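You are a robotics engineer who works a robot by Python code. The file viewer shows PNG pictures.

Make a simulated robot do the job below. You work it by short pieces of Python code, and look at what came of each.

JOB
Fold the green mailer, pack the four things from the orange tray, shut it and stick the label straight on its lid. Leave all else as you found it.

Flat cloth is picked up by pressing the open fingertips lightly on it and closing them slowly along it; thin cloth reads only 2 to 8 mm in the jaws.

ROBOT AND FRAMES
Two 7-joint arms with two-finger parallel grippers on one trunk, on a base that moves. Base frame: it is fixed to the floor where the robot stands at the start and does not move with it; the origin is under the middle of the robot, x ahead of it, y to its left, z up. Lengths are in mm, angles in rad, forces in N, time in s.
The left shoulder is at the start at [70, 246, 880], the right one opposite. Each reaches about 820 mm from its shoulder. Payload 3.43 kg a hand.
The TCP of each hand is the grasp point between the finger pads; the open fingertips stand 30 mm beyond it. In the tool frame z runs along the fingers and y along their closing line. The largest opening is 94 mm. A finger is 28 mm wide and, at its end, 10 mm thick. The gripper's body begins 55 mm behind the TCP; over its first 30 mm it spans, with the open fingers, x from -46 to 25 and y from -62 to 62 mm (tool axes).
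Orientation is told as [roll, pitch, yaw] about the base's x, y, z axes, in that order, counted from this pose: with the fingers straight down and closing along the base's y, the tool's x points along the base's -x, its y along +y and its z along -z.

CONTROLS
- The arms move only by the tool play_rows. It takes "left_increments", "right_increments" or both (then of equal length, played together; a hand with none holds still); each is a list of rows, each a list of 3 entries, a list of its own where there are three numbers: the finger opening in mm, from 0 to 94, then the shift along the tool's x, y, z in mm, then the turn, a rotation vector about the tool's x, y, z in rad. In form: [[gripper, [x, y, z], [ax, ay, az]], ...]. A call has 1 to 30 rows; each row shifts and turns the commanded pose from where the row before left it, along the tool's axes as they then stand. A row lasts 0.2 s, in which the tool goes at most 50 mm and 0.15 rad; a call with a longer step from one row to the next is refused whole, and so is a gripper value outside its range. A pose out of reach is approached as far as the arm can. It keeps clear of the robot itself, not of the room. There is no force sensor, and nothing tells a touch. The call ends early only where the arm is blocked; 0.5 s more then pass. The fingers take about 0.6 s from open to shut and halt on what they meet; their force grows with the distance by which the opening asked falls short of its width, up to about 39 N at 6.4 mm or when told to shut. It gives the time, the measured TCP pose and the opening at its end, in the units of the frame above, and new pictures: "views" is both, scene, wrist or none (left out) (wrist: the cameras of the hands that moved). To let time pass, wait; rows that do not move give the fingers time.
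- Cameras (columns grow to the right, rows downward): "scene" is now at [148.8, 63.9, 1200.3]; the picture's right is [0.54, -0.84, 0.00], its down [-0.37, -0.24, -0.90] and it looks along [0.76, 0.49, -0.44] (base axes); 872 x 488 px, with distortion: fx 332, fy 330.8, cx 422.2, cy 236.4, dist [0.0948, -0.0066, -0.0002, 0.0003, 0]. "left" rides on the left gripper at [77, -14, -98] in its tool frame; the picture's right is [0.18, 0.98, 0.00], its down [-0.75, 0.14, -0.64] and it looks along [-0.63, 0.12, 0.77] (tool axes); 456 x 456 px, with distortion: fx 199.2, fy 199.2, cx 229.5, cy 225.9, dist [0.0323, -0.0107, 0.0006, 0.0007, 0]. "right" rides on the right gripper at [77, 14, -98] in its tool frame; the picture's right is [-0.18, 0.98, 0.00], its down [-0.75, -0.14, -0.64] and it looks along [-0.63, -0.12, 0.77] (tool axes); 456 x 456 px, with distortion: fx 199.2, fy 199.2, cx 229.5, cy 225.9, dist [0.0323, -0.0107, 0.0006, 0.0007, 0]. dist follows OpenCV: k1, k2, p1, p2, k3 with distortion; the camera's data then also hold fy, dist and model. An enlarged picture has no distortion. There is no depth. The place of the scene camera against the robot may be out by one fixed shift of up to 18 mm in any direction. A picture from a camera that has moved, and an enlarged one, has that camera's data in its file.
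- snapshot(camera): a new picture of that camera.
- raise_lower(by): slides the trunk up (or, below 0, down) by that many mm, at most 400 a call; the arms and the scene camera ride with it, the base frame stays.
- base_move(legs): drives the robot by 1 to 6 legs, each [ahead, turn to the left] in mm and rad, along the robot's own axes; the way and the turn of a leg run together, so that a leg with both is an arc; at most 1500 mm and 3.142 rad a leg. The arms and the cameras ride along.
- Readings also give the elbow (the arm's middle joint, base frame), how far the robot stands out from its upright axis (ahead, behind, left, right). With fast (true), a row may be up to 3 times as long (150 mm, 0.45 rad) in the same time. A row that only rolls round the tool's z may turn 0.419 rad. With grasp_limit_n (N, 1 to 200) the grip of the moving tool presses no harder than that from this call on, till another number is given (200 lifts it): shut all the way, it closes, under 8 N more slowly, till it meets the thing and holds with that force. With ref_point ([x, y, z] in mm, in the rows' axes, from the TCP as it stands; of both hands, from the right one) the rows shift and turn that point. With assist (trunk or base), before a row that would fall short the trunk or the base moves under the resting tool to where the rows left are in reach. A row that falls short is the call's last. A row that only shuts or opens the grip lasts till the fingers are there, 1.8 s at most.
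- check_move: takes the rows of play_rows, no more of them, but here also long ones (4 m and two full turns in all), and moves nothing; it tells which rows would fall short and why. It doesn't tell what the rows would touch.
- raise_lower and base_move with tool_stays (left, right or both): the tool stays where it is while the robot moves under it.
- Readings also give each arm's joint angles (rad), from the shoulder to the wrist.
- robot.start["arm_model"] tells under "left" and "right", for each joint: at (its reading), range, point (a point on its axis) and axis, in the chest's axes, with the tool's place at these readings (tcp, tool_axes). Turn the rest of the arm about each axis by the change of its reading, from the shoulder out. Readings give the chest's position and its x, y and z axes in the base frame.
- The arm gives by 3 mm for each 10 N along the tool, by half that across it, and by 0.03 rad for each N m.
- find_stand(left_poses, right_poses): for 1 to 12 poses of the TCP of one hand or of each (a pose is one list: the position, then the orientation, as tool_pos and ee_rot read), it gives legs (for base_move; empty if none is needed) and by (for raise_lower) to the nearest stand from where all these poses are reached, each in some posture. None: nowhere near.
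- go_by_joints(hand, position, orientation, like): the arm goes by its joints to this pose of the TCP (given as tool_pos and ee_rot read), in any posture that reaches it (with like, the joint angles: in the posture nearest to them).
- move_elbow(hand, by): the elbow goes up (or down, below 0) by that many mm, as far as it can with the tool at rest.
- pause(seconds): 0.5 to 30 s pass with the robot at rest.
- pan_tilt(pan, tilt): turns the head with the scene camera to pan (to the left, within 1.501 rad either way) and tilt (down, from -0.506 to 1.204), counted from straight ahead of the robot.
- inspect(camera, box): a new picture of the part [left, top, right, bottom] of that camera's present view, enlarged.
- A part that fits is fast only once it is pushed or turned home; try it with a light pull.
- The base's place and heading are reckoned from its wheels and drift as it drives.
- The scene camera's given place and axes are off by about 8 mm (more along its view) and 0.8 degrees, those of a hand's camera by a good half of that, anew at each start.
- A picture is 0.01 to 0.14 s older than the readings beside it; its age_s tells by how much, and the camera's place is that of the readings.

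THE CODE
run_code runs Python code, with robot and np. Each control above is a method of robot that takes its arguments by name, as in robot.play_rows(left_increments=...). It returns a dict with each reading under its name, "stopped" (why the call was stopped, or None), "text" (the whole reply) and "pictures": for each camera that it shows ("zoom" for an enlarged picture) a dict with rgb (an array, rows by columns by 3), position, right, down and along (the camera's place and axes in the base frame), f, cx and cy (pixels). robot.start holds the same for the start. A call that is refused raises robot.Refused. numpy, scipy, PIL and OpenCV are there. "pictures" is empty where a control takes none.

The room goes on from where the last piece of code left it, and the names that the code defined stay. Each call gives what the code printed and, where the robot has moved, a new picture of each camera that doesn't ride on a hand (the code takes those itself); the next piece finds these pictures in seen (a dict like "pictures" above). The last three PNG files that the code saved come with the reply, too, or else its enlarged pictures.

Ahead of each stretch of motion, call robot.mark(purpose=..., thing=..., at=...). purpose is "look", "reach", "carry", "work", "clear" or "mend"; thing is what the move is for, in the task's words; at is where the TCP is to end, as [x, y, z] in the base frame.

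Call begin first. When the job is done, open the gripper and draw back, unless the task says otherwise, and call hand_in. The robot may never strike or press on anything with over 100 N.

Request:
begin()

```text
The code runs in /workdir/runs/start0.
t: 0.0
left_tool_pos: [396.8, 432.6, 1099.5]
left_ee_rot: [-0.002, 0.0, -0.001]
left_finger_gap: 94.0
left_joint angles: [2.96, -0.049, -0.696, 1.154, 1.065, -2.393, 0.269]
left_elbow: [144.7, 248.8, 1159.9]
right_tool_pos: [456.5, 16.6, 1014.8]
right_ee_rot: [0.002, -0.002, -0.001]
right_finger_gap: 94.3
right_joint angles: [2.447, 0.065, 1.278, 1.059, 1.588, 2.309, -3.011]
right_elbow: [261.5, -236.7, 1097.0]
trunk travel left (down, up): [-460.0, 380.0]
robot x, y, heading: [-0.6, -0.3, -0.002]
stands out: [512.0, 272.0, 494.0, 312.0]
chest position: [0.7, 0.9, 879.8]
chest axes: [[1.0, 0.0, -0.0001], [0.0, 1.0, -0.0001], [0.0001, 0.0001, 1.0]]
head pan, tilt: [0.574, 0.45]
at 0 s; pictures: scene
```

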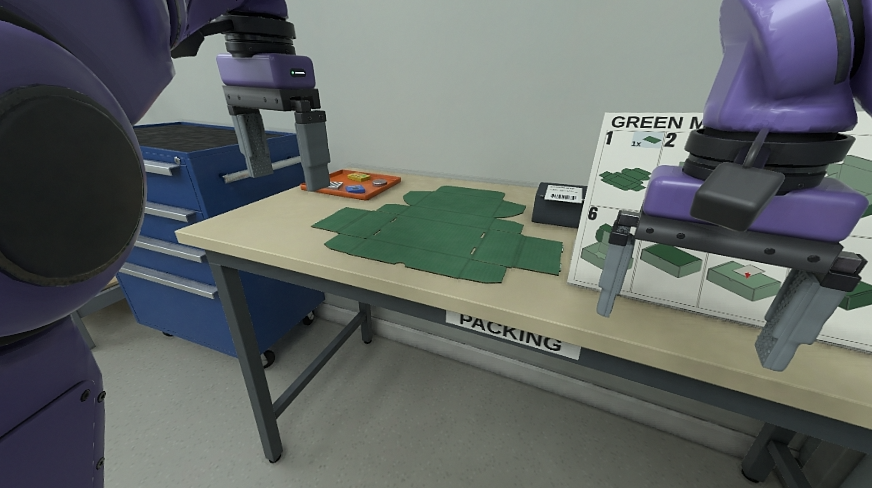

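```python
print(robot.start.keys())
print(robot.start['arm_model'])
from PIL import Image
def save(p,name): Image.fromarray(p['rgb']).save(name)
r=robot.inspect(camera='scene',box=[290,150,600,310]); save(r['pictures']['zoom'],'a.png'); print(r['text'])
r=robot.inspect(camera='scene',box=[560,100,872,360]); save(r['pictures']['zoom'],'b.png')
print({k:v for k,v in r['pictures']['zoom'].items() if k!='rgb'})
r=robot.snapshot(camera='right'); save(r['pictures']['right'],'c.png')
print({k:v for k,v in r['pictures']['right'].items() if k!='rgb'})
```

```text
dict_keys(['stopped', 'text', 't', 'left_tool_pos', 'left_ee_rot', 'left_finger_gap', 'left_joint angles', 'left_elbow', 'right_tool_pos', 'right_ee_rot', 'right_finger_gap', 'right_joint angles', 'right_elbow', 'trunk travel left (down, up)', 'robot x, y, heading', 'stands out', 'chest position', 'chest axes', 'head pan, tilt', 'pictures', 'arm_model'])
{'left': {'at': [2.96008, -0.04835, -0.69691, 1.15349, 1.06552, -2.39337, 0.2693], 'range': [[-1.15192, 2.96706], [-0.40143, 2.56563], [-2.56563, 2.56563], [0.03491, 2.51327], [-2.86234, 2.86234], [-2.86234, 2.86234], [-3.00197, 3.00197]], 'point': [[69.9, 177.0, 0.1], [69.9, 246.2, 0.1], [85.5, 242.0, 85.4], [144.6, 251.2, 281.4], [222.5, 302.8, 341.4], [397.1, 431.6, 409.5], [397.1, 431.6, 354.5]], 'axis': [[0.0, -1.0, -0.0001], [-0.9836, 0.0, 0.1804], [-0.1802, 0.0484, -0.9824], [-0.6246, 0.7659, 0.1523], [-0.7677, -0.5665, -0.2997], [-0.2307, -0.8348, 0.4999], [-0.0003, -0.0003, 1.0]], 'slides': [False, False, False, False, False, False, False], 'tcp': [397.2, 431.7, 219.5], 'tool_axes': [[-1.0, 0.0002, -0.0003], [0.0002, 1.0, 0.0003], [0.0003, 0.0003, -1.0]]}, 'right': {'at': [2.44713, 0.0651, 1.27758, 1.05941, 1.58895, 2.30837, -3.00999], 'range': [[-1.15192, 2.96706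], [-0.40143, 2.56563], [-2.56563, 2.56563], [0.03491, 2.51327], [-2.86234, 2.86234], [-2.86234, 2.86234], [-3.00197, 3.00197]], 'point': [[69.9, -177.2, 0.1], [69.9, -246.4, 0.0], [125.4, -252.0, 66.7], [262.6, -236.9, 218.0], [333.2, -166.7, 267.2], [456.2, 15.5, 325.4], [456.3, 15.6, 270.4]], 'axis': [[0.0, -1.0, -0.0001], [0.7684, 0.0001, -0.6399], [0.6386, -0.0651, 0.7668], [-0.7236, 0.2883, 0.6271], [0.5409, 0.8012, 0.2558], [-0.112, 0.8592, -0.4992], [0.0013, 0.0013, -1.0]], 'slides': [False, False, False, False, False, False, False], 'tcp': [456.4, 15.8, 135.4], 'tool_axes': [[-1.0, 0.0012, -0.0013], [0.0012, 1.0, 0.0013], [0.0013, 0.0013, -1.0]]}}
2.87 times; it has an f, cx and cy of its own
{'position': array([ 148.8,   63.9, 1200.3]), 'right': array([ 0.5432, -0.8396,  0.    ]), 'down': array([-0.3661, -0.2369, -0.8999]), 'along': array([ 0.7556,  0.4888, -0.4361]), 'f': 638.1, 'cx': 40.9, 'cy': 255.2, 'age_s': 0.072}
{'position': array([ 379.4,   30.7, 1114.1]), 'right': array([0.185 , 0.9828, 0.001 ]), 'down': array([ 0.7522, -0.1423,  0.6433]), 'along': array([ 0.6324, -0.1183, -0.7656]), 'f': 199.2, 'cx': 229.5, 'cy': 225.9, 'fy': 199.2, 'dist': array([ 0.0323, -0.0107,  0.0006,  0.0007,  0.    ]), 'model': 'radial', 'age_s': 0.078}
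at 0 s; pictures: a.png, b.png, c.png
```

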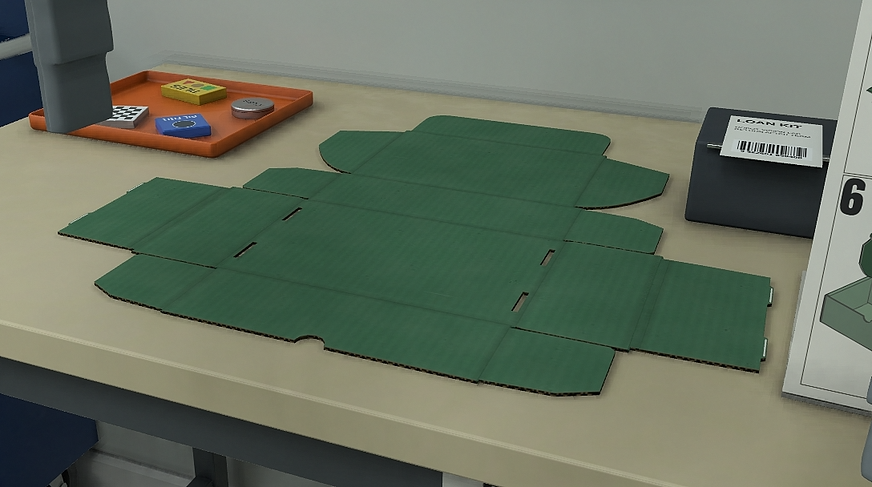

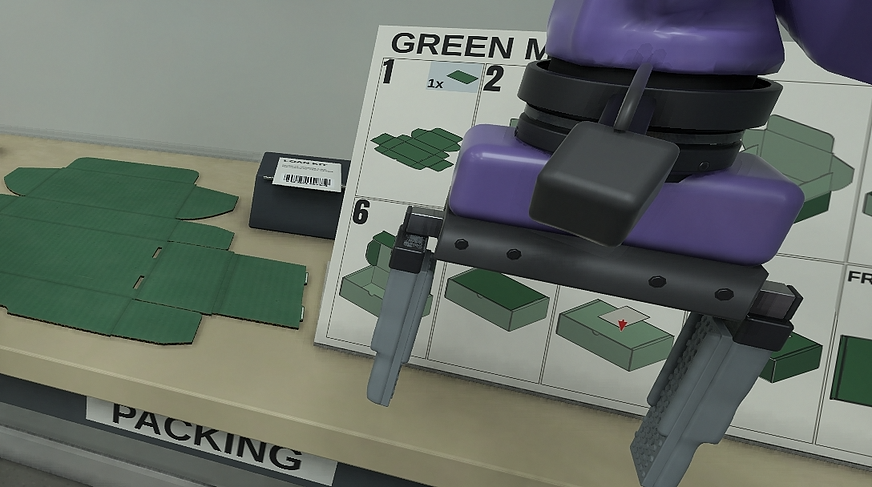

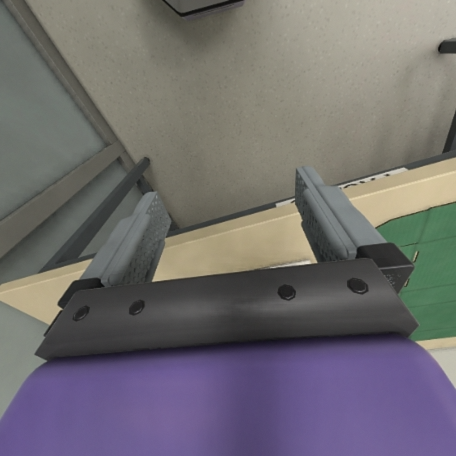

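```python
import cv2
r=robot.snapshot(camera='left'); L0=r['pictures']['left']; save(L0,'a.png')
print({k:v for k,v in L0.items() if k!='rgb'})
S0=robot.start['pictures']['scene']
print({k:v for k,v in S0.items() if k!='rgb'})
def ray(p,u,v):
    fx=p['f']; fy=p.get('fy',fx)
    if 'dist' in p and p['dist'] is not None:
        K=np.array([[fx,0,p['cx']],[0,fy,p['cy']],[0,0,1.]])
        n=cv2.undistortPointsIter(np.array([[[u,v]]],float),K,np.array(p['dist'],float),None,None,(cv2.TERM_CRITERIA_COUNT|cv2.TERM_CRITERIA_EPS,100,1e-9))[0,0]
    else: n=[(u-p['cx'])/fx,(v-p['cy'])/fy]
    d=n[0]*np.array(p['right'])+n[1]*np.array(p['down'])+np.array(p['along'])
    return np.array(p['position'],float),d/np.linalg.norm(d)
def hit(p,u,v,z):
    o,d=ray(p,u,v); return o+d*(z-o[2])/d[2]
def proj(p,X):
    X=np.atleast_2d(np.array(X,float))-np.array(p['position'])
    c=np.stack([X@p['right'],X@p['down'],X@p['along']],1)
    fx=p['f']; fy=p.get('fy',fx)
    K=np.array([[fx,0,p['cx']],[0,fy,p['cy']],[0,0,1.]])
    D=np.array(p['dist'],float) if 'dist' in p else np.zeros(5)
    return cv2.projectPoints(c,np.zeros(3),np.zeros(3),K,D)[0][:,0]
def tri(*obs):
    A=np.zeros((3,3));b=np.zeros(3)
    rs=[ray(*o) for o in obs]
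    for o,d in rs:
        M=np.eye(3)-np.outer(d,d);A+=M;b+=M@o
    X=np.linalg.solve(A,b)
    return X,[round(float(np.linalg.norm(np.cross(X-o,d))),1) for o,d in rs]
np.set_printoptions(precision=1,suppress=True)
print('floor leg',hit(S0,274,461,0),hit(S0,367,342,0),hit(S0,755,478,0))
for z in (750,800,850,900):
    print(z,hit(S0,176,232,z),hit(S0,870,412,z),hit(S0,400,263,z),hit(S0,470,188,z))
```

```text
{'position': array([ 320.8,  418.3, 1197.3]), 'right': array([-1.833e-01,  9.830e-01,  6.000e-04]), 'down': array([0.7539, 0.1402, 0.6418]), 'along': array([ 0.6309,  0.1182, -0.7668]), 'f': 199.2, 'cx': 229.5, 'cy': 225.9, 'fy': 199.2, 'dist': array([ 0.0323, -0.0107,  0.0006,  0.0007,  0.    ]), 'model': 'radial', 'age_s': 0.08}
{'position': array([ 148.8,   63.9, 1200.3]), 'right': array([ 0.5432, -0.8396,  0.    ]), 'down': array([-0.3661, -0.2369, -0.8999]), 'along': array([ 0.7556,  0.4888, -0.4361]), 'f': 332.0, 'cx': 422.2, 'cy': 236.4, 'fy': 330.8, 'dist': array([ 0.0948, -0.0066, -0.0002,  0.0003,  0.    ]), 'model': 'radial', 'age_s': 0.072}
floor leg [490.6 881.3   0. ] [1066.9  984.1    0. ] [1321.3 -433.2    0. ]
750 [ 546.3 1216.7  750. ] [ 794.8 -260.7  750. ] [759.9 529.7 750. ] [1458.2  658.8  750. ]
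800 [ 502.1 1088.7  800. ] [ 723.1 -224.7  800. ] [692. 478. 800.] [1312.8  592.8  800. ]
850 [458.  960.7 850. ] [ 651.3 -188.6  850. ] [624.2 426.2 850. ] [1167.4  526.7  850. ]
900 [413.9 832.7 900. ] [ 579.6 -152.6  900. ] [556.3 374.5 900. ] [1022.   460.7  900. ]
at 0 s; pictures: a.png
```

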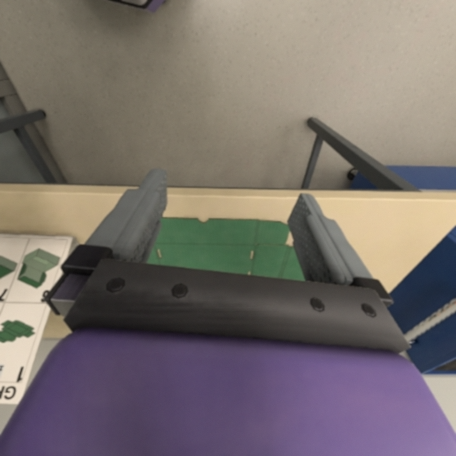

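```python
r=robot.inspect(camera='left',box=[140,170,320,300]); ZL=r['pictures']['zoom']; save(ZL,'a.png'); print(r['text'],ZL['rgb'].shape)
r=robot.inspect(camera='scene',box=[300,190,460,290]); ZS=r['pictures']['zoom']; save(ZS,'b.png'); print(r['text'],ZS['rgb'].shape)
r=robot.inspect(camera='left',box=[0,220,110,420]); ZB=r['pictures']['zoom']; Image.fromarray(ZB['rgb'][::-1,::-1]).save('c.png'); print(r['text'])
```

```text
2.55 times; it has an f, cx and cy of its own (456, 456, 3)
4.87 times; it has an f, cx and cy of its own (487, 872, 3)
2.32 times; it has an f, cx and cy of its own
at 0 s; pictures: a.png, b.png, c.png
```

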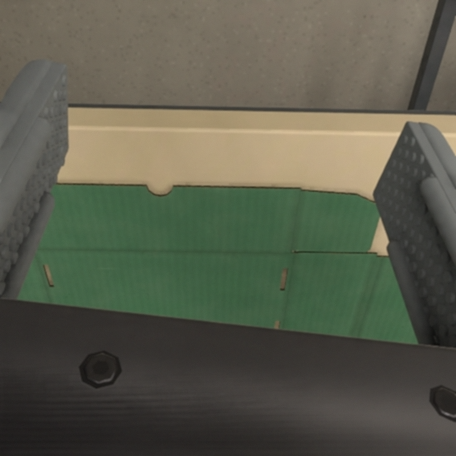

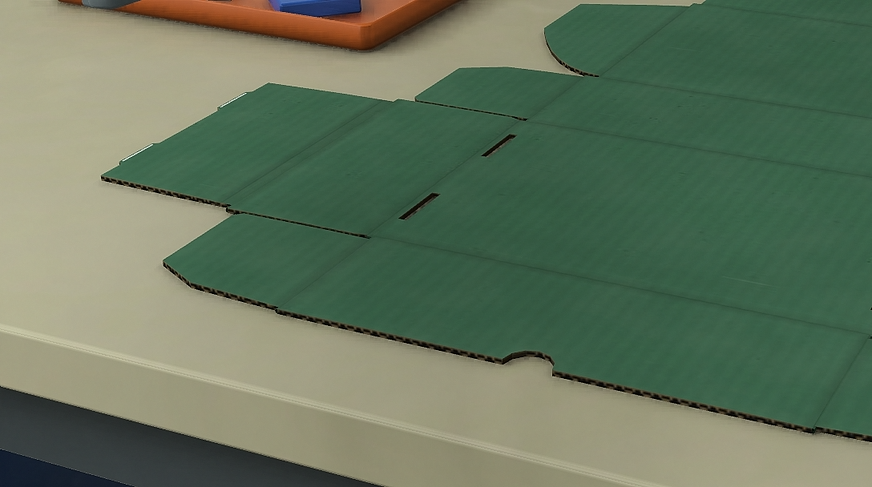

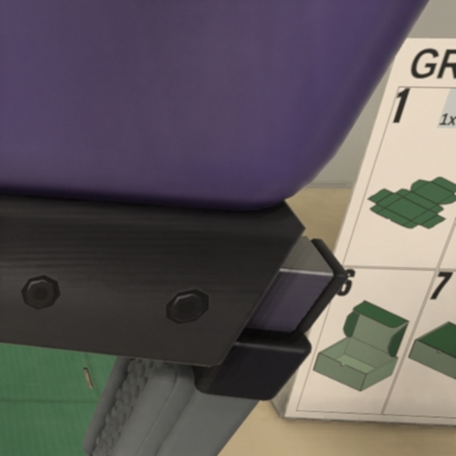

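```python
for a,b in [((147,185),(554,372)),((173,186),(503,359)),((302,188),(277,310)),((294,252),(370,236)),((283,279),(419,206)),((377,254),(235,212))]:
    print(tri((ZL,*a),(ZS,*b)))
r=robot.inspect(camera='scene',box=[290,150,600,310]); Z1=r['pictures']['zoom']
pts={'notch':(310,341),'FL':(163,310),'FR':(480,381),'baseFL':(216,267),'baseFR':(511,326),'baseBL':(302,196),'baseBR':(563,239),'sideL_f':(58,233),'sideL_b':(157,177),'sideR_f':(759,371),'sideR_b':(770,277),'lidhingeL':(350,173),'lidhingeR':(578,207),'lidfrontL':(413,131),'lidfrontR':(606,155),'flapL':(435,115),'flapR':(605,135),'board':(783,392),'tray':(215,156)}
for k,v in pts.items(): print(k,hit(Z1,*v,850))
```

```text
(array([595.4, 398. , 860.9]), [6.0, 6.0])
(array([590.7, 419.8, 862.7]), [5.7, 5.7])
(array([571.9, 526.8, 863. ]), [5.1, 5.1])
(array([647.8, 541. , 862.5]), [5.4, 5.4])
(array([683.3, 539.9, 864.6]), [4.7, 4.7])
(array([639.1, 620.8, 858.5]), [5.0, 5.0])
notch [620.7 424.2 850. ]
FL [597.2 545.8 850. ]
FR [640.3 297.5 850. ]
baseFL [675.5 561.6 850. ]
baseFR [719.  312.3 850. ]
baseBL [841.3 596.3 850. ]
baseBR [885.1 341.  850. ]
sideL_f [650.9 727.  850. ]
sideL_b [802.1 753.3 850. ]
sideR_f [754.6 143.6 850. ]
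sideR_b [906.9 169.9 850. ]
lidhingeL [919.9 592.8 850. ]
lidhingeR [962. 358. 850.]
lidfrontL [1075.9  609.3  850. ]
lidfrontR [1118.5  388.8  850. ]
flapL [1144.9  618.9  850. ]
flapR [1184.2  414.6  850. ]
board [736.7 124.3 850. ]
tray [883.4 746.2 850. ]
at 0 s; pictures: 009_zoom.png
```

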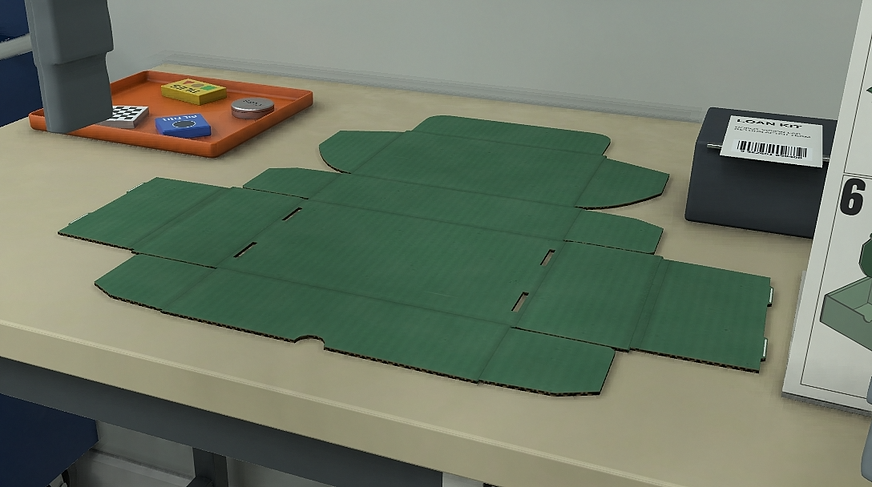

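```python
robot.mark(purpose='reach',thing='green mailer',at=[457,17,1315])
r=robot.raise_lower(by=300); print(r['text'])
r=robot.pan_tilt(pan=0.15,tilt=0.75); print(r['text']); S1=r['pictures']['scene']
```

```text
t: 4.0
left_tool_pos: [398.9, 433.1, 1399.1]
left_ee_rot: [-0.002, 0.0, -0.001]
left_finger_gap: 94.0
left_joint angles: [2.958, -0.047, -0.696, 1.15, 1.068, -2.396, 0.272]
left_elbow: [145.5, 250.1, 1460.1]
right_tool_pos: [456.5, 16.8, 1314.3]
right_ee_rot: [0.002, 0.0, -0.001]
right_finger_gap: 94.3
right_joint angles: [2.449, 0.063, 1.278, 1.056, 1.588, 2.311, -3.012]
right_elbow: [261.3, -235.5, 1396.1]
trunk travel left (down, up): [-760.0, 80.0]
robot x, y, heading: [-0.6, -0.3, -0.002]
stands out: [511.0, 272.0, 494.0, 312.0]
chest position: [0.2, -0.2, 1179.9]
chest axes: [[1.0, 0.0, -0.0002], [0.0, 1.0, -0.0002], [0.0002, 0.0002, 1.0]]
head pan, tilt: [0.574, 0.45]
t: 5.3
left_tool_pos: [398.9, 433.2, 1399.4]
left_ee_rot: [-0.002, 0.0, -0.001]
left_finger_gap: 94.0
left_joint angles: [2.958, -0.047, -0.696, 1.148, 1.07, -2.398, 0.274]
left_elbow: [142.9, 252.4, 1460.7]
right_tool_pos: [456.5, 16.9, 1314.6]
right_ee_rot: [0.0, -0.002, -0.001]
right_finger_gap: 94.3
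right_joint angles: [2.449, 0.063, 1.276, 1.054, 1.588, 2.313, -3.014]
right_elbow: [261.3, -235.5, 1396.1]
trunk travel left (down, up): [-760.0, 80.0]
robot x, y, heading: [-0.6, -0.3, -0.002]
stands out: [511.0, 272.0, 494.0, 311.0]
chest position: [0.2, -0.2, 1180.0]
chest axes: [[1.0, 0.0, -0.0001], [0.0, 1.0, -0.0002], [0.0001, 0.0002, 1.0]]
head pan, tilt: [0.15, 0.749]
at 5 s; pictures: scene
```

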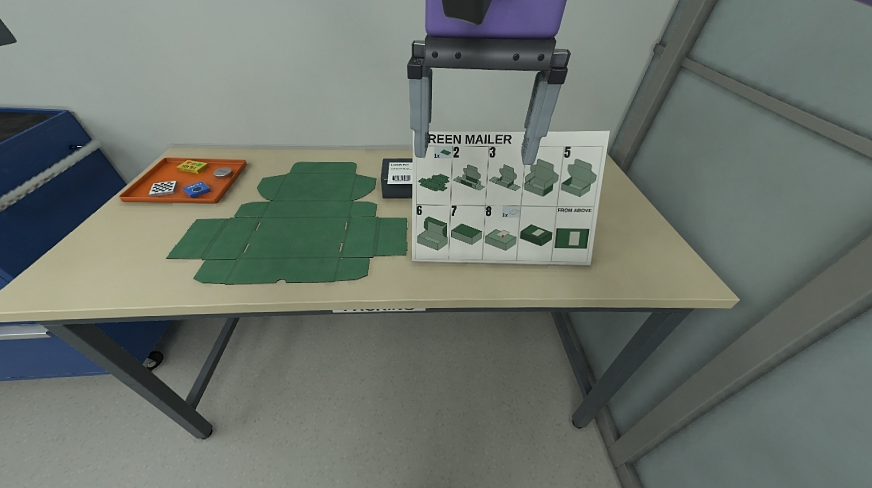

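```python
r=robot.inspect(camera='scene',box=[410,140,530,207]); save(r['pictures']['zoom'],'a.png')
r=robot.inspect(camera='scene',box=[495,140,615,207]); save(r['pictures']['zoom'],'b.png')
r=robot.inspect(camera='scene',box=[410,198,530,265]); save(r['pictures']['zoom'],'c.png')
```

```text
at 5 s; pictures: a.png, b.png, c.png
```

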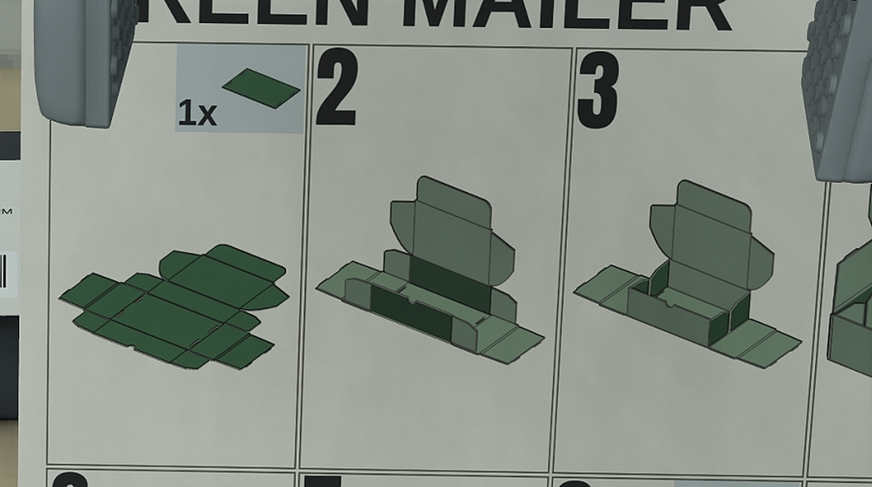

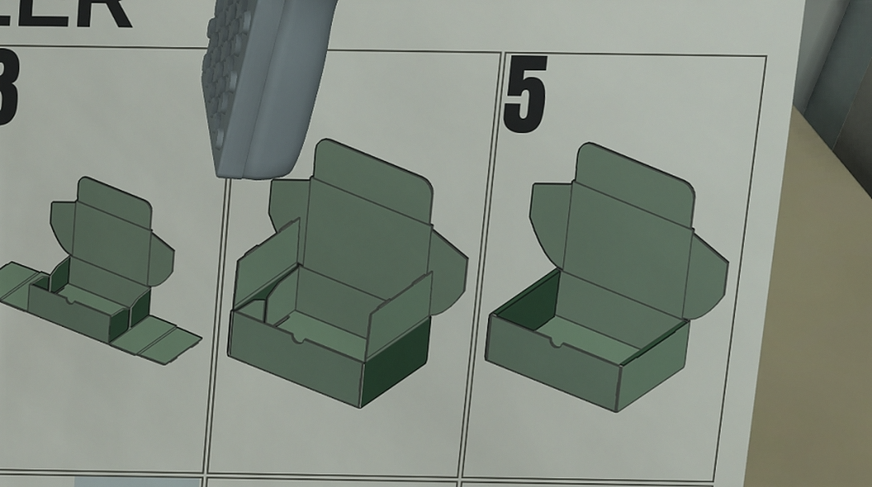

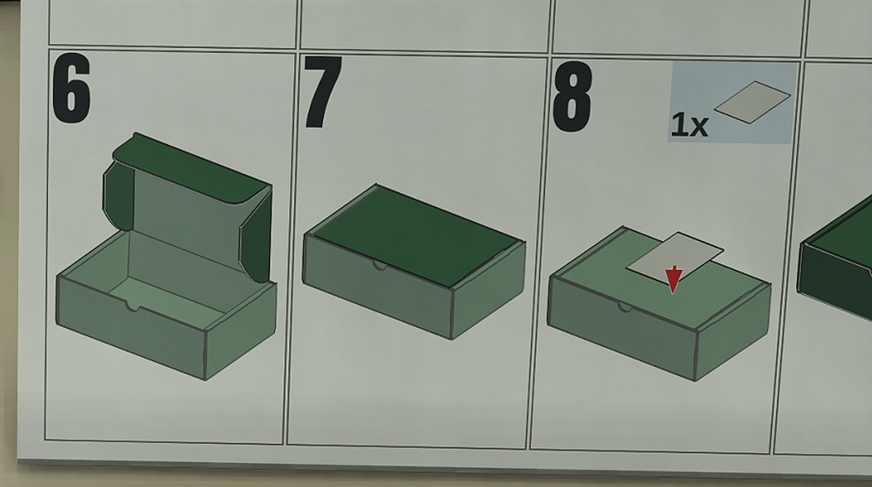

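```python
r=robot.inspect(camera='scene',box=[485,198,605,265]); save(r['pictures']['zoom'],'a.png')
r=robot.inspect(camera='scene',box=[160,150,420,295]); Z2=r['pictures']['zoom']; save(Z2,'b.png')
r=robot.inspect(camera='scene',box=[115,145,255,215]); Z3=r['pictures']['zoom']; save(Z3,'c.png')
```

```text
at 5 s; pictures: a.png, b.png, c.png
```

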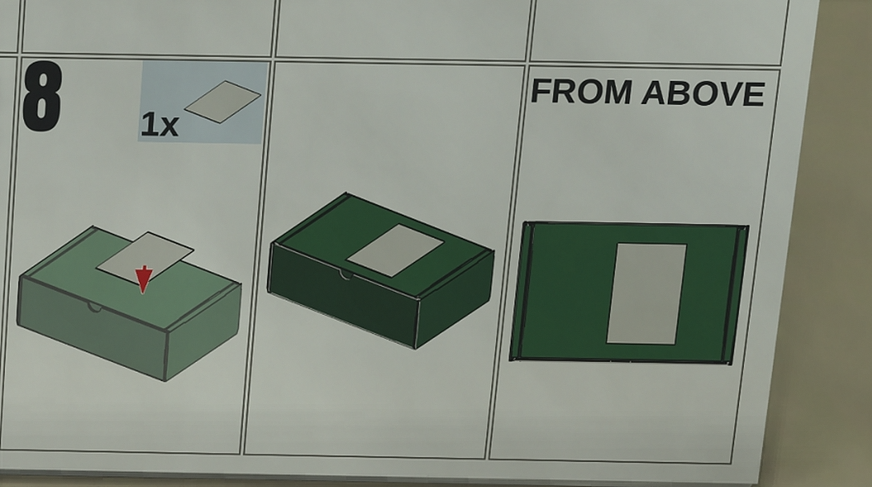

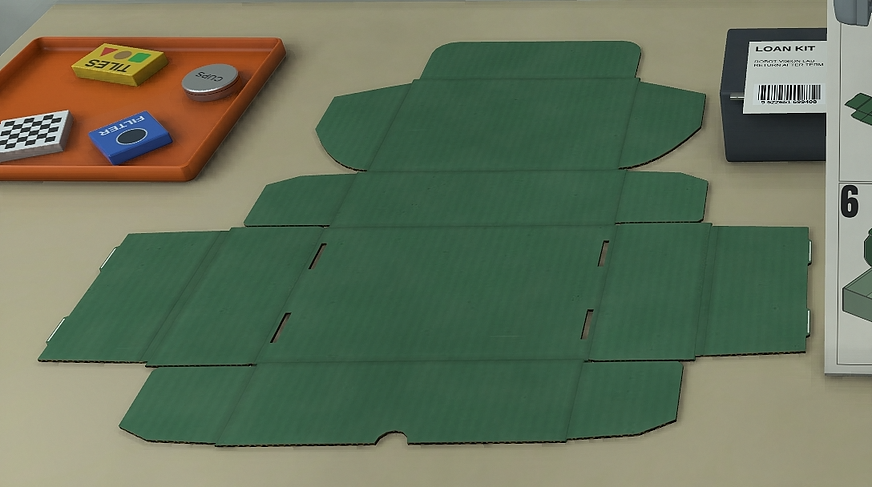

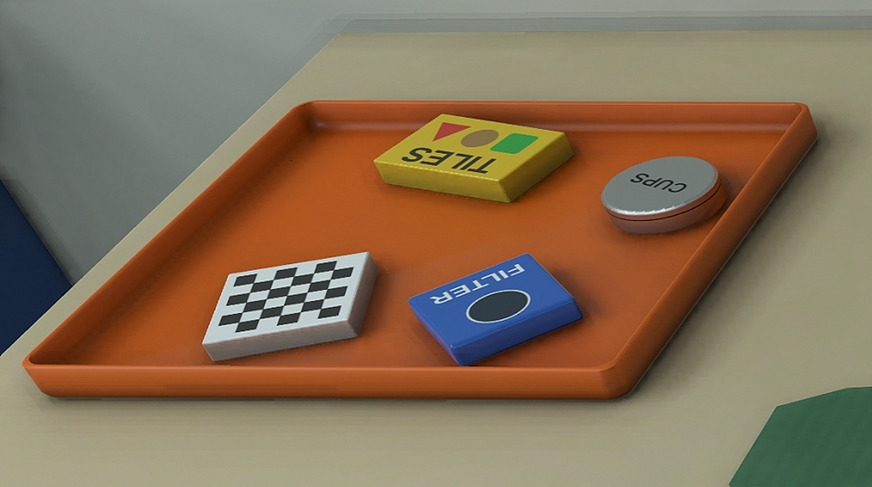

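```python
pairs={'baseFL':((216,267),(257,365)),'baseFR':((511,326),(586,360)),'baseBL':((302,196),(322,226)),'baseBR':((563,239),(614,223)),'sideL_f':((58,233),(38,360)),'sideL_b':((157,177),(128,234)),'sideR_f':((759,370),(806,351)),'sideR_b':((770,277),(809,227)),'lidhingeL':((350,173),(367,171)),'lidhingeR':((578,207),(619,168)),'board':((783,392),(825,373))}
for k,(a,b) in pairs.items(): print(k,tri((Z1,*a),(Z2,*b)))
th=0.168
def tf(p,th=0.168): 
    c,s=np.cos(th),np.sin(th); return np.array([c*p[0]+s*p[1],-s*p[0]+c*p[1],p[2]])
P={'baseFL':(257,365),'baseFR':(586,360),'baseBL':(322,226),'baseBR':(614,223),'sideL_f':(38,360),'sideL_b':(128,234),'sideR_f':(806,351),'sideR_b':(809,227),'lidhingeL':(367,171),'lidhingeR':(619,168),'FL':(216,444),'FR':(567,439),'earFL':(120,427),'earFR':(677,419),'lidfL':(415,80),'lidfR':(638,78),'flapL':(445,42),'flapR':(630,41),'dustL':(315,130),'dustR':(703,125),'board':(825,373),'disp':(727,161),'tray':(192,181)}
for k,v in P.items(): print(k,tf(hit(Z2,*v,861)))
for k,v in {'tblFR':(739,300),'tblF':(2,313),'tblBL':(168,147),'boardR':(591,265),'legL':(203,435),'legR':(580,425)}.items(): print(k,tf(hit(S1,*v,0 if 'leg' in k else 858)))
```

```text
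baseFL (array([638.3, 529.2, 874.2]), [2.0, 2.0])
baseFR (array([676.3, 294.7, 876.2]), [1.0, 1.0])
baseBL (array([792.3, 560.9, 874.6]), [1.8, 1.8])
baseBR (array([829.5, 321.9, 876.6]), [1.7, 1.7])
sideL_f (array([625.8, 698. , 866.6]), [2.6, 2.6])
sideL_b (array([765.2, 718.7, 869.2]), [3.0, 3.0])
sideR_f (array([706.7, 138.2, 878.5]), [0.8, 0.8])
sideR_b (array([847. , 162.1, 877.8]), [0.6, 0.6])
lidhingeL (array([872.7, 562.4, 871.4]), [1.7, 1.7])
lidhingeR (array([905.9, 340.8, 874.4]), [2.9, 2.9])
board (array([685., 120., 881.]), [1.1, 1.1])
baseFL [729.8 426.5 861. ]
baseFR [730.6 183.4 861. ]
baseBL [891.1 432.2 861. ]
baseBR [890.8 185.4 861. ]
sideL_f [737.8 591.5 861. ]
sideL_b [883.4 591.7 861. ]
sideR_f [737.   19.7 861. ]
sideR_b [882.6  19.7 861. ]
lidhingeL [968.2 417.6 861. ]
lidhingeR [968.7 192.1 861. ]
FL [654.9 426.6 861. ]
FR [655.1 184.4 861. ]
earFL [671.4 500.2 861. ]
earFR [671.9 109.8 861. ]
lidfL [1118.5  415.7  861. ]
lidfR [1118.3  194.   861. ]
flapL [1191.3  404.3  861. ]
flapR [1189.9  211.4  861. ]
dustL [1033.2  486.   861. ]
dustR [1035.1  122.1  861. ]
board [714.3   5.3 861. ]
disp [977.6  95.5 861. ]
tray [956.1 568.5 861. ]
tblFR [ 598.4 -683.3  858. ]
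tblF [598.7 811.2 858. ]
tblBL [1286.6  865.7  858. ]
boardR [ 698.4 -426.3  858. ]
legL [633.3 813.4   0. ]
legR [ 632.3 -635.4    0. ]
at 5 s; pictures: none, as the robot has not moved
```

```python
r=robot.pan_tilt(pan=0.0,tilt=1.15); S2=r['pictures']['scene']
print({k:v for k,v in S2.items() if k!='rgb'})
R1=robot.snapshot(camera='right')['pictures']['right']; L1=robot.snapshot(camera='left')['pictures']['left']
Image.fromarray(np.hstack([L1['rgb'],R1['rgb']])).save('a.png')
```

```text
{'position': array([ 121.6,    0.1, 1430.7]), 'right': array([-0., -1.,  0.]), 'down': array([-0.9,  0. , -0.4]), 'along': array([ 0.4, -0. , -0.9]), 'f': 332.0, 'cx': 422.2, 'cy': 236.4, 'fy': 330.8, 'dist': array([ 0.1, -0. , -0. ,  0. ,  0. ]), 'model': 'radial', 'age_s': 0.088}
at 7 s; pictures: scene, a.png
```

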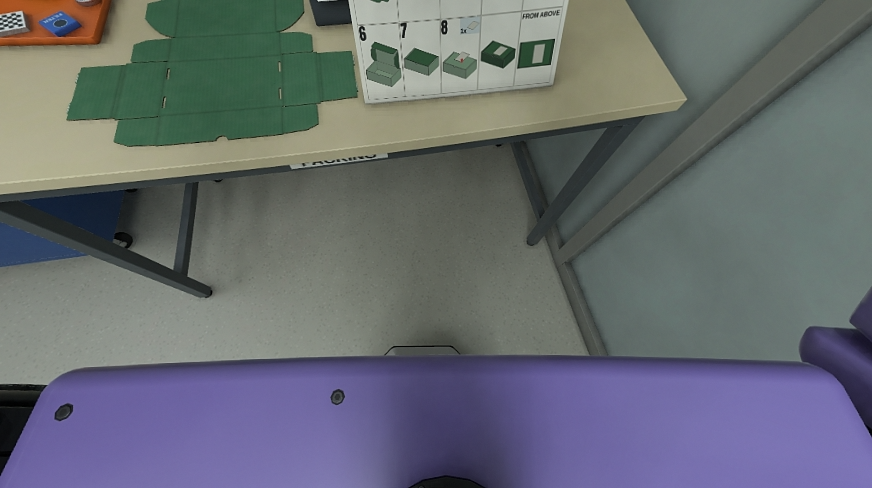

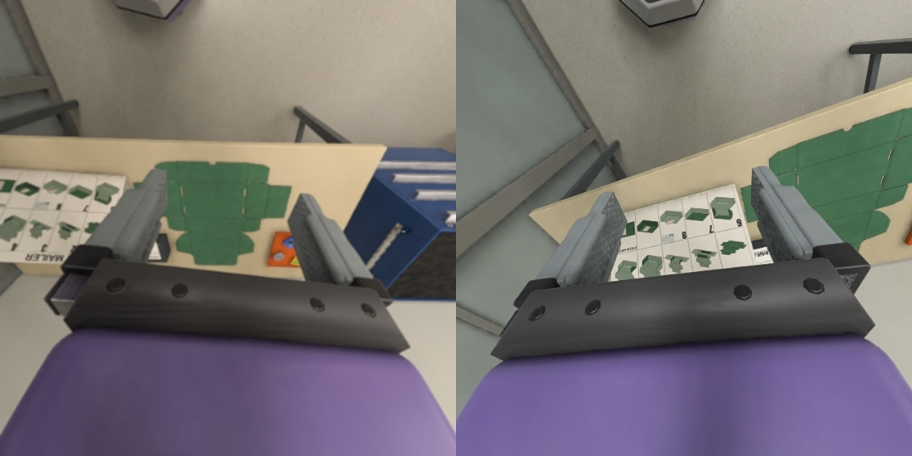

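```python
open('/workdir/lib.py','w').write('''
import numpy as np, cv2
from scipy.spatial.transform import Rotation as Ro, Slerp
from scipy.optimize import least_squares
R0=np.diag([-1.,1,-1])
def rpy2R(e): return Ro.from_euler('xyz',e).as_matrix()@R0
def R2rpy(R): return Ro.from_matrix(R@R0.T).as_euler('xyz')
def unit(v): v=np.array(v,float); return v/np.linalg.norm(v)
def rot(ax,a): return Ro.from_rotvec(unit(ax)*a).as_matrix()
def frame(z,y):
    z=unit(z); y=np.array(y,float); y=unit(y-z*(y@z)); return np.stack([np.cross(y,z),y,z],1)
class Arm:
    def __init__(s,m):
        s.at=np.array(m['at']); s.rg=np.array(m['range']); s.p=np.array(m['point']); s.ax=np.array([unit(a) for a in m['axis']])
        s.tcp=np.array(m['tcp']); s.R=np.array(m['tool_axes']).T
    def fk(s,q,full=False):
        R=np.eye(3); t=np.zeros(3); ps=[]; axs=[]
        for i in range(7):
            ps.append(R@s.p[i]+t); axs.append(R@s.ax[i])
            Ri=cv2.Rodrigues(s.ax[i]*(q[i]-s.at[i]))[0]
            t=t+R@(s.p[i]-Ri@s.p[i]); R=R@Ri
        if full: return R@s.tcp+t,R@s.R,np.array(ps),np.array(axs)
        return R@s.tcp+t,R@s.R
    def ik(s,p,R,q0,it=80,m=0.05):
        q=np.array(q0,float)
        for k in range(it):
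            x,Rx,ps,axs=s.fk(q,True)
            e=np.r_[(p-x)/300,Ro.from_matrix(R@Rx.T).as_rotvec()]
            if np.linalg.norm(e)<1e-3: break
            J=np.vstack([np.cross(axs,x-ps).T/300,axs.T])
            W=np.ones(7)
            for _ in range(2):
                Jw=J*W
                dq=W*(Jw.T@np.linalg.solve(Jw@Jw.T+2e-3*np.eye(6),e))
                bad=((q<=s.rg[:,0]+m+1e-6)&(dq<0))|((q>=s.rg[:,1]-m-1e-6)&(dq>0))
                if not bad.any(): break
                W[bad]=0
            dq*=min(1,0.3/np.abs(dq).max()) if np.abs(dq).max()>0 else 1
            q=np.clip(q+dq,s.rg[:,0]+m,s.rg[:,1]-m)
        return q,np.linalg.norm(e)
''')
exec(open('/workdir/lib.py').read())
ARM={h:Arm(robot.start['arm_model'][h]) for h in ('left','right')}
np.set_printoptions(precision=2,suppress=True,linewidth=150)
for h in ARM:
    print(ARM[h].fk(np.array(r[h+'_joint angles']))[0]+r['chest position'],r[h+'_tool_pos'])
q0=np.array(r['left_joint angles'])
for H in (1100,1180,1250):
  print('chest',H)
  for y in (0,120,250,400):
    s=''
    for x in range(250,850,50):
        q,e=ARM['left'].ik(np.array([x,y,895-H]),R0,q0); s+='o' if e<2e-3 else '.'
    s+='  '
    for x in range(250,850,50):
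        q,e=ARM['left'].ik(np.array([x,y,895-H]),rot([0,1,0],-0.6)@R0,q0); s+='o' if e<2e-3 else '.'
    print(y,s)
ZL1=robot.inspect(camera='left',box=[130,130,300,290])['pictures']['zoom']
ZR1=robot.inspect(camera='right',box=[280,90,456,270])['pictures']['zoom']
Z4=robot.inspect(camera='scene',box=[60,0,370,160])['pictures']['zoom']
```

```text
[ 397.83  431.25 1400.21] [398.9, 433.1, 1399.5]
[ 456.7    15.48 1316.69] [456.5, 16.8, 1314.7]
chest 1100
0 oooooooo....  ..ooooooooo.
120 ..ooooooo...  ....ooooooo.
250 ..ooooooo...  ....oooooooo
400 .oooooooo...  ...oooooooo.
chest 1180
0 oooooooo....  o.oooooooo..
120 .oooooooo...  ....ooooooo.
250 ..ooooooo...  ....ooooooo.
400 .oooooooo...  ...oooooooo.
chest 1250
0 oooooooo....  oooooooooo..
120 ooooooooo...  ...oooooooo.
250 .oooooooo...  ...oooooooo.
400 ooooooooo...  .oooooooooo.
at 7 s; pictures: 023_zoom.png, 024_zoom.png, 025_zoom.png
```

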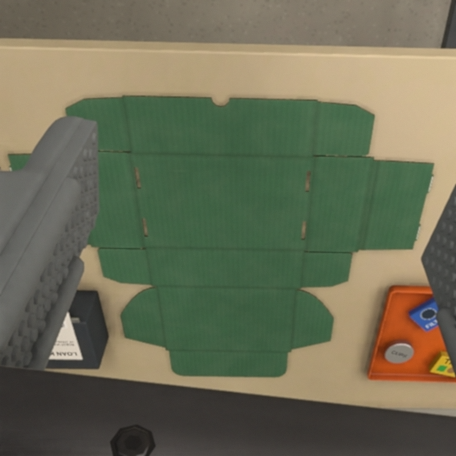

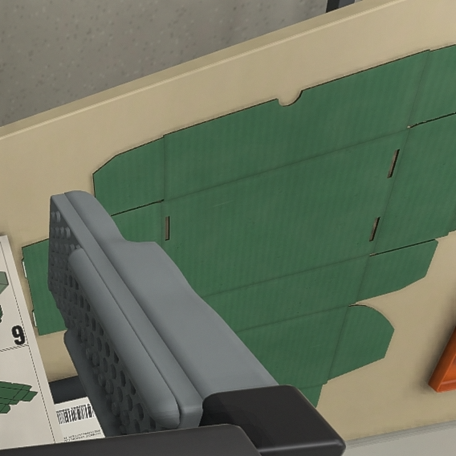

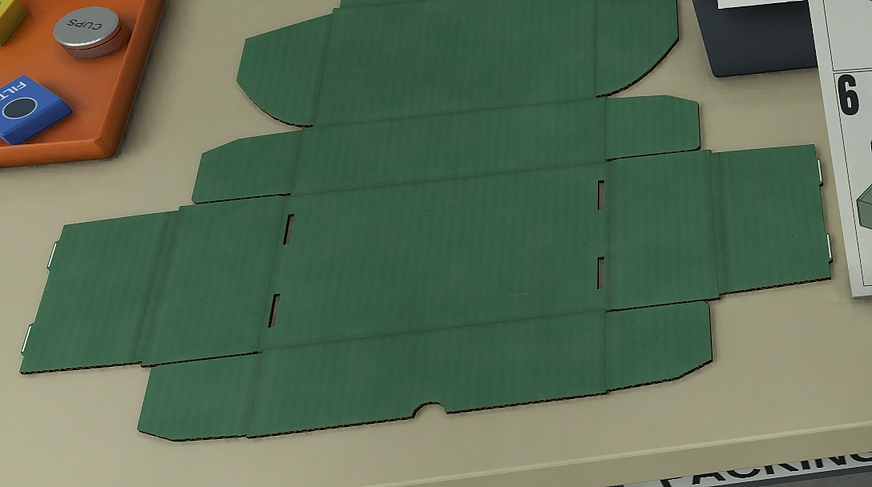

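```python
robot.mark(purpose='reach',thing='green mailer',at=[730,465,1315])
r=robot.base_move(legs=[[0,0.925],[467,0],[0,-0.755]]); print(r['text'])
```

```text
t: 14.0
left_tool_pos: [619.5, 860.6, 1398.9]
left_ee_rot: [0.0, 0.0, 0.144]
left_finger_gap: 94.0
left_joint angles: [2.96, -0.045, -0.695, 1.148, 1.066, -2.398, 0.276]
left_elbow: [394.4, 644.1, 1459.3]
right_tool_pos: [738.7, 458.2, 1314.7]
right_ee_rot: [0.001, 0.0, 0.144]
right_finger_gap: 94.3
right_joint angles: [2.449, 0.065, 1.278, 1.058, 1.588, 2.311, -3.012]
right_elbow: [581.5, 178.8, 1396.1]
trunk travel left (down, up): [-759.0, 81.0]
robot x, y, heading: [288.6, 373.9, 0.143]
stands out: [511.0, 272.0, 495.0, 312.0]
chest position: [287.4, 377.1, 1179.4]
chest axes: [[0.9895, 0.1442, 0.0001], [-0.1442, 0.9895, -0.0008], [-0.0002, 0.0007, 1.0]]
head pan, tilt: [-0.002, 1.148]
at 14 s; pictures: scene
```

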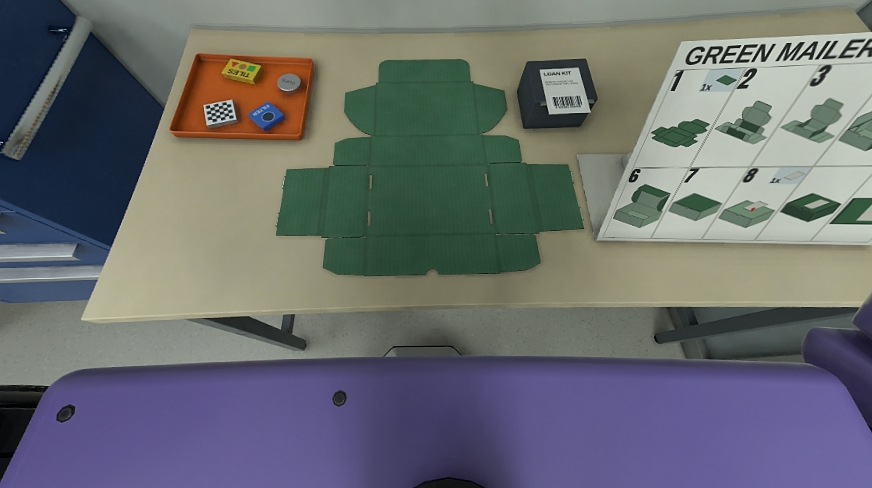

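```python
last=r
def zoom(cam,box,name=None):
    p=robot.inspect(camera=cam,box=list(box))['pictures']['zoom']
    if name: save(p,name)
    return p
A1=zoom('scene',[270,125,450,285],'a.png')
A2=zoom('scene',[420,125,600,285],'b.png')
A3=zoom('scene',[330,50,520,160],'c.png')
```

```text
at 14 s; pictures: a.png, b.png, c.png
```

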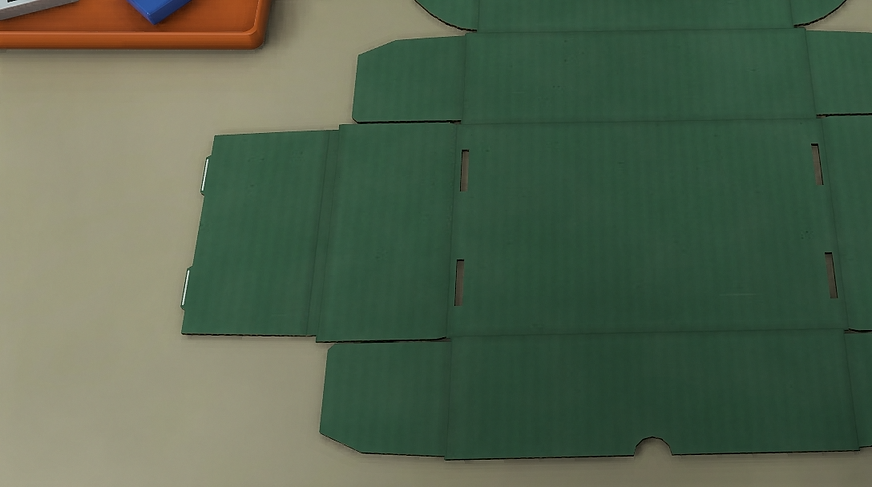

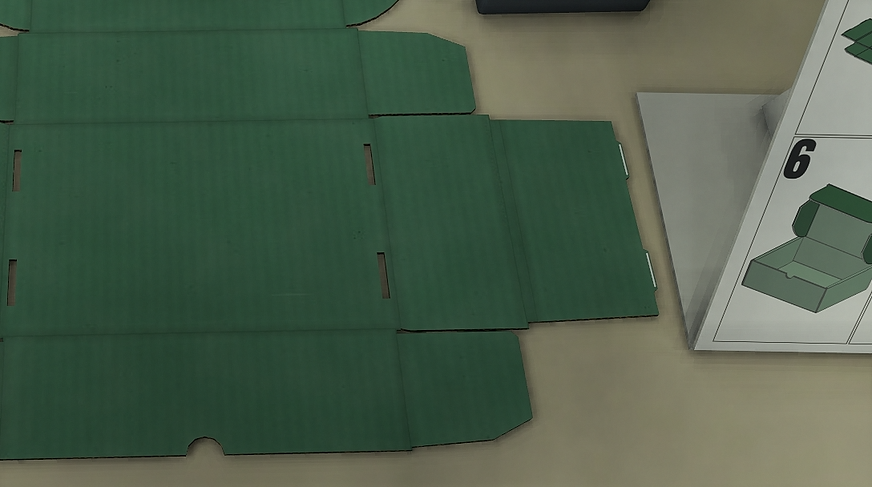

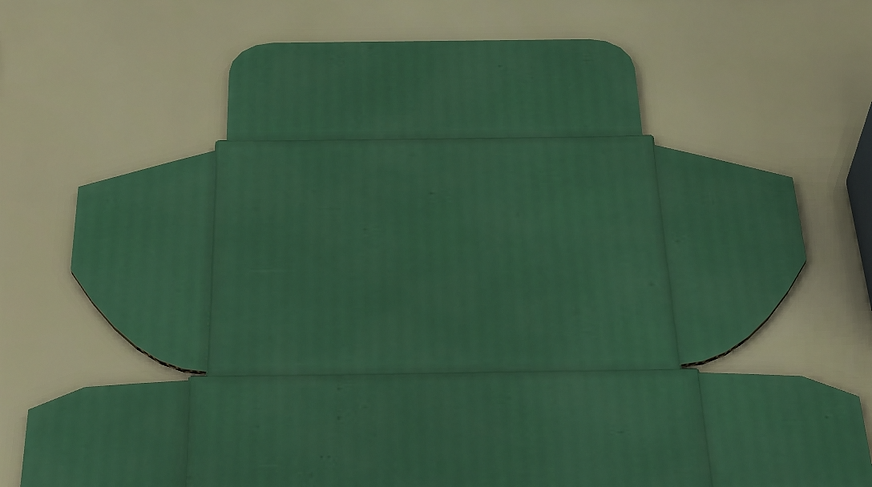

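```python
R2=robot.snapshot(camera='right')['pictures']['right']; L2=robot.snapshot(camera='left')['pictures']['left']
Image.fromarray(np.hstack([L2['rgb'],R2['rgb']])).save('a.png')
A4=zoom('scene',[500,50,620,135],'b.png')
AR=zoom('right',[140,40,330,230]); AL=zoom('left',[40,40,230,230])
Image.fromarray(np.hstack([AL['rgb'],AR['rgb']])).save('c.png')
```

```text
at 14 s; pictures: a.png, b.png, c.png
```

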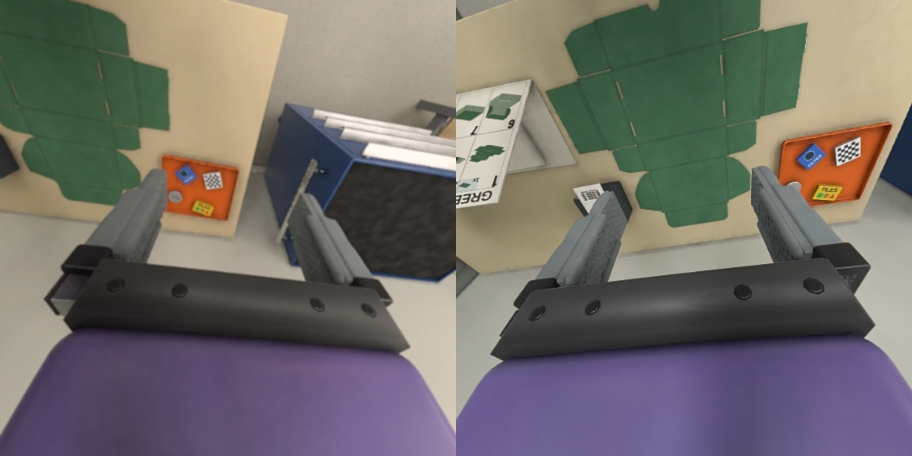

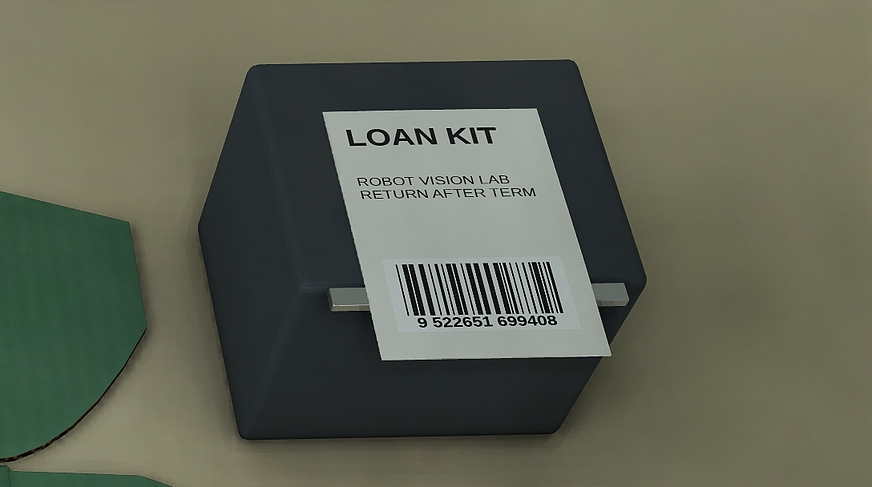

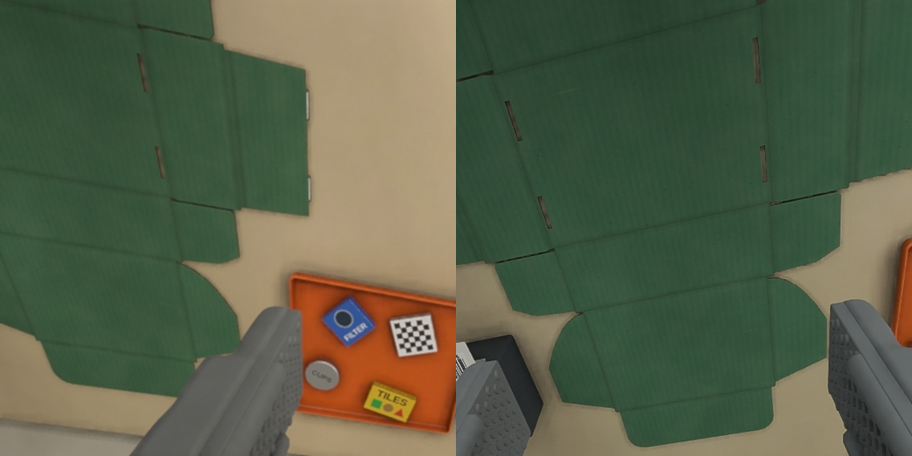

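```python
slots={'LF':((459.5,283),(142,73),(757-456,61)),'LB':((465,171),(160,162),(763-456,164)),'RF':((831,276),None,(513-456,121)),'RB':((817,164),None,(545-456,212))}
for k,(s,l,rr) in slots.items():
    if l: print(k,'LR',tri((AL,*l),(AR,*rr)),'SL',tri((AL,*l),(A1,*s)))
    print(k,'SR',tri((A1,*s),(AR,*rr)))
zz=868
P={'baseFL':(A1,448,338),'baseFR':(A2,399,330),'baseBL':(A1,459,123),'baseBR':(A2,371,116),'wL_f':(A1,182,333),'wL_b':(A1,215,135),'wR_f':(A2,658,316),'wR_b':(A2,611,121),'oL_f':(A1,316,341),'oL_b':(A1,340,125),'oR_f':(A2,528,328),'oR_b':(A2,489,115),'FL':(A1,445,459),'FR':(A2,411,450),
'eFL1':(A1,320,432),'eFL2':(A1,362,452),'eFL3':(A1,328,348),'eFR1':(A2,532,418),'eFR2':(A2,494,439),'eBL1':(A1,358,55),'eBL2':(A1,395,41),'eBL3':(A1,353,117),'eBR1':(A2,465,46),'eBR2':(A2,427,33),
'bwL':(A3,190,377),'bwR':(A3,698,369),'lidhL':(A3,208,375),'lidhR':(A3,680,369),'lidfL':(A3,217,141),'lidfR':(A3,653,136),'flL0':(A3,227,139),'flR0':(A3,641,134),'flL':(A3,270,43),'flR':(A3,593,39),'dL1':(A3,78,187),'dL2':(A3,71,272),'dR1':(A3,793,178),'dR2':(A3,806,262),'dL0':(A3,215,151),'sLF':(A1,459.5,283),'sLB':(A1,465,171),'sRF':(A1,831,276),'sRB':(A1,817,164),'tabLf0':(A1,181,307),'tabLf1':(A1,188,268),'roll_L':(A1,329,131)}
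W={k:hit(*v,zz) for k,v in P.items()}
c=(W['baseFL']+W['baseFR']+W['baseBL']+W['baseBR'])/4
d=W['wL_f']+W['wL_b']-W['wR_f']-W['wR_b']; thb=np.arctan2(-d[0],d[1]); print(c,thb)
for k in W: print(k,tf(W[k]-c,thb)[:2])
```

```text
LF LR (array([677.  , 536.51, 860.08]), [1.4, 1.4]) SL (array([678.32, 536.87, 865.97]), [4.1, 4.1])
LF SR (array([678.01, 534.16, 875.24]), [0.7, 0.7])
LB LR (array([759.28, 549.07, 856.9 ]), [1.7, 1.7]) SL (array([759.  , 550.46, 866.13]), [4.7, 4.7])
LB SR (array([757.34, 546.37, 876.99]), [0.1, 0.1])
RF SR (array([712.71, 309.98, 879.82]), [1.3, 1.3])
RB SR (array([791.33, 323.91, 881.96]), [1.2, 1.2])
[742.02 428.17 868.  ] 0.16464722422625339
baseFL [-79.4  120.89]
baseFR [ -78.96 -121.69]
baseBL [ 78.69 121.3 ]
baseBR [  79.67 -120.5 ]
wL_f [-72.75 282.75]
wL_b [ 72.29 283.44]
wR_f [ -72.79 -281.65]
wR_b [  72.33 -281.38]
oL_f [-79.76 200.76]
oL_b [ 78.68 200.91]
oR_f [ -79.24 -200.55]
oR_b [  78.88 -200.11]
FL [-155.88  118.86]
FR [-155.36 -120.12]
eFL1 [-137.99  192.49]
eFL2 [-150.68  167.01]
eFL3 [-84.55 193.04]
eFR1 [-137.25 -193.39]
eFR2 [-149.68 -169.16]
eBL1 [137.3  193.88]
eBL2 [149.06 169.09]
eBL3 [ 85.03 192.78]
eBR1 [ 137.59 -192.01]
eBR2 [ 149.59 -166.92]
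bwL [155.05 119.81]
bwR [ 155.01 -118.48]
lidhL [156.07 111.43]
lidhR [ 155.18 -110.02]
lidfL [307.16 112.46]
lidfR [ 306.24 -109.81]
flL0 [308.47 107.41]
flR0 [ 307.77 -103.8 ]
flL [378.01  86.94]
flR [377.64 -83.91]
dL1 [276.8  180.91]
dL2 [220.87 180.28]
dR1 [ 275.75 -177.75]
dR2 [ 220.1 -177.4]
dL0 [300.19 113.23]
sLF [-42.   115.59]
sLB [ 40.47 115.66]
sRF [ -41.83 -116.01]
sRB [  41.22 -115.53]
tabLf0 [-55.11 286.12]
tabLf1 [-27.96 285.99]
roll_L [ 73.97 207.8 ]
at 14 s; pictures: none, as the robot has not moved
```

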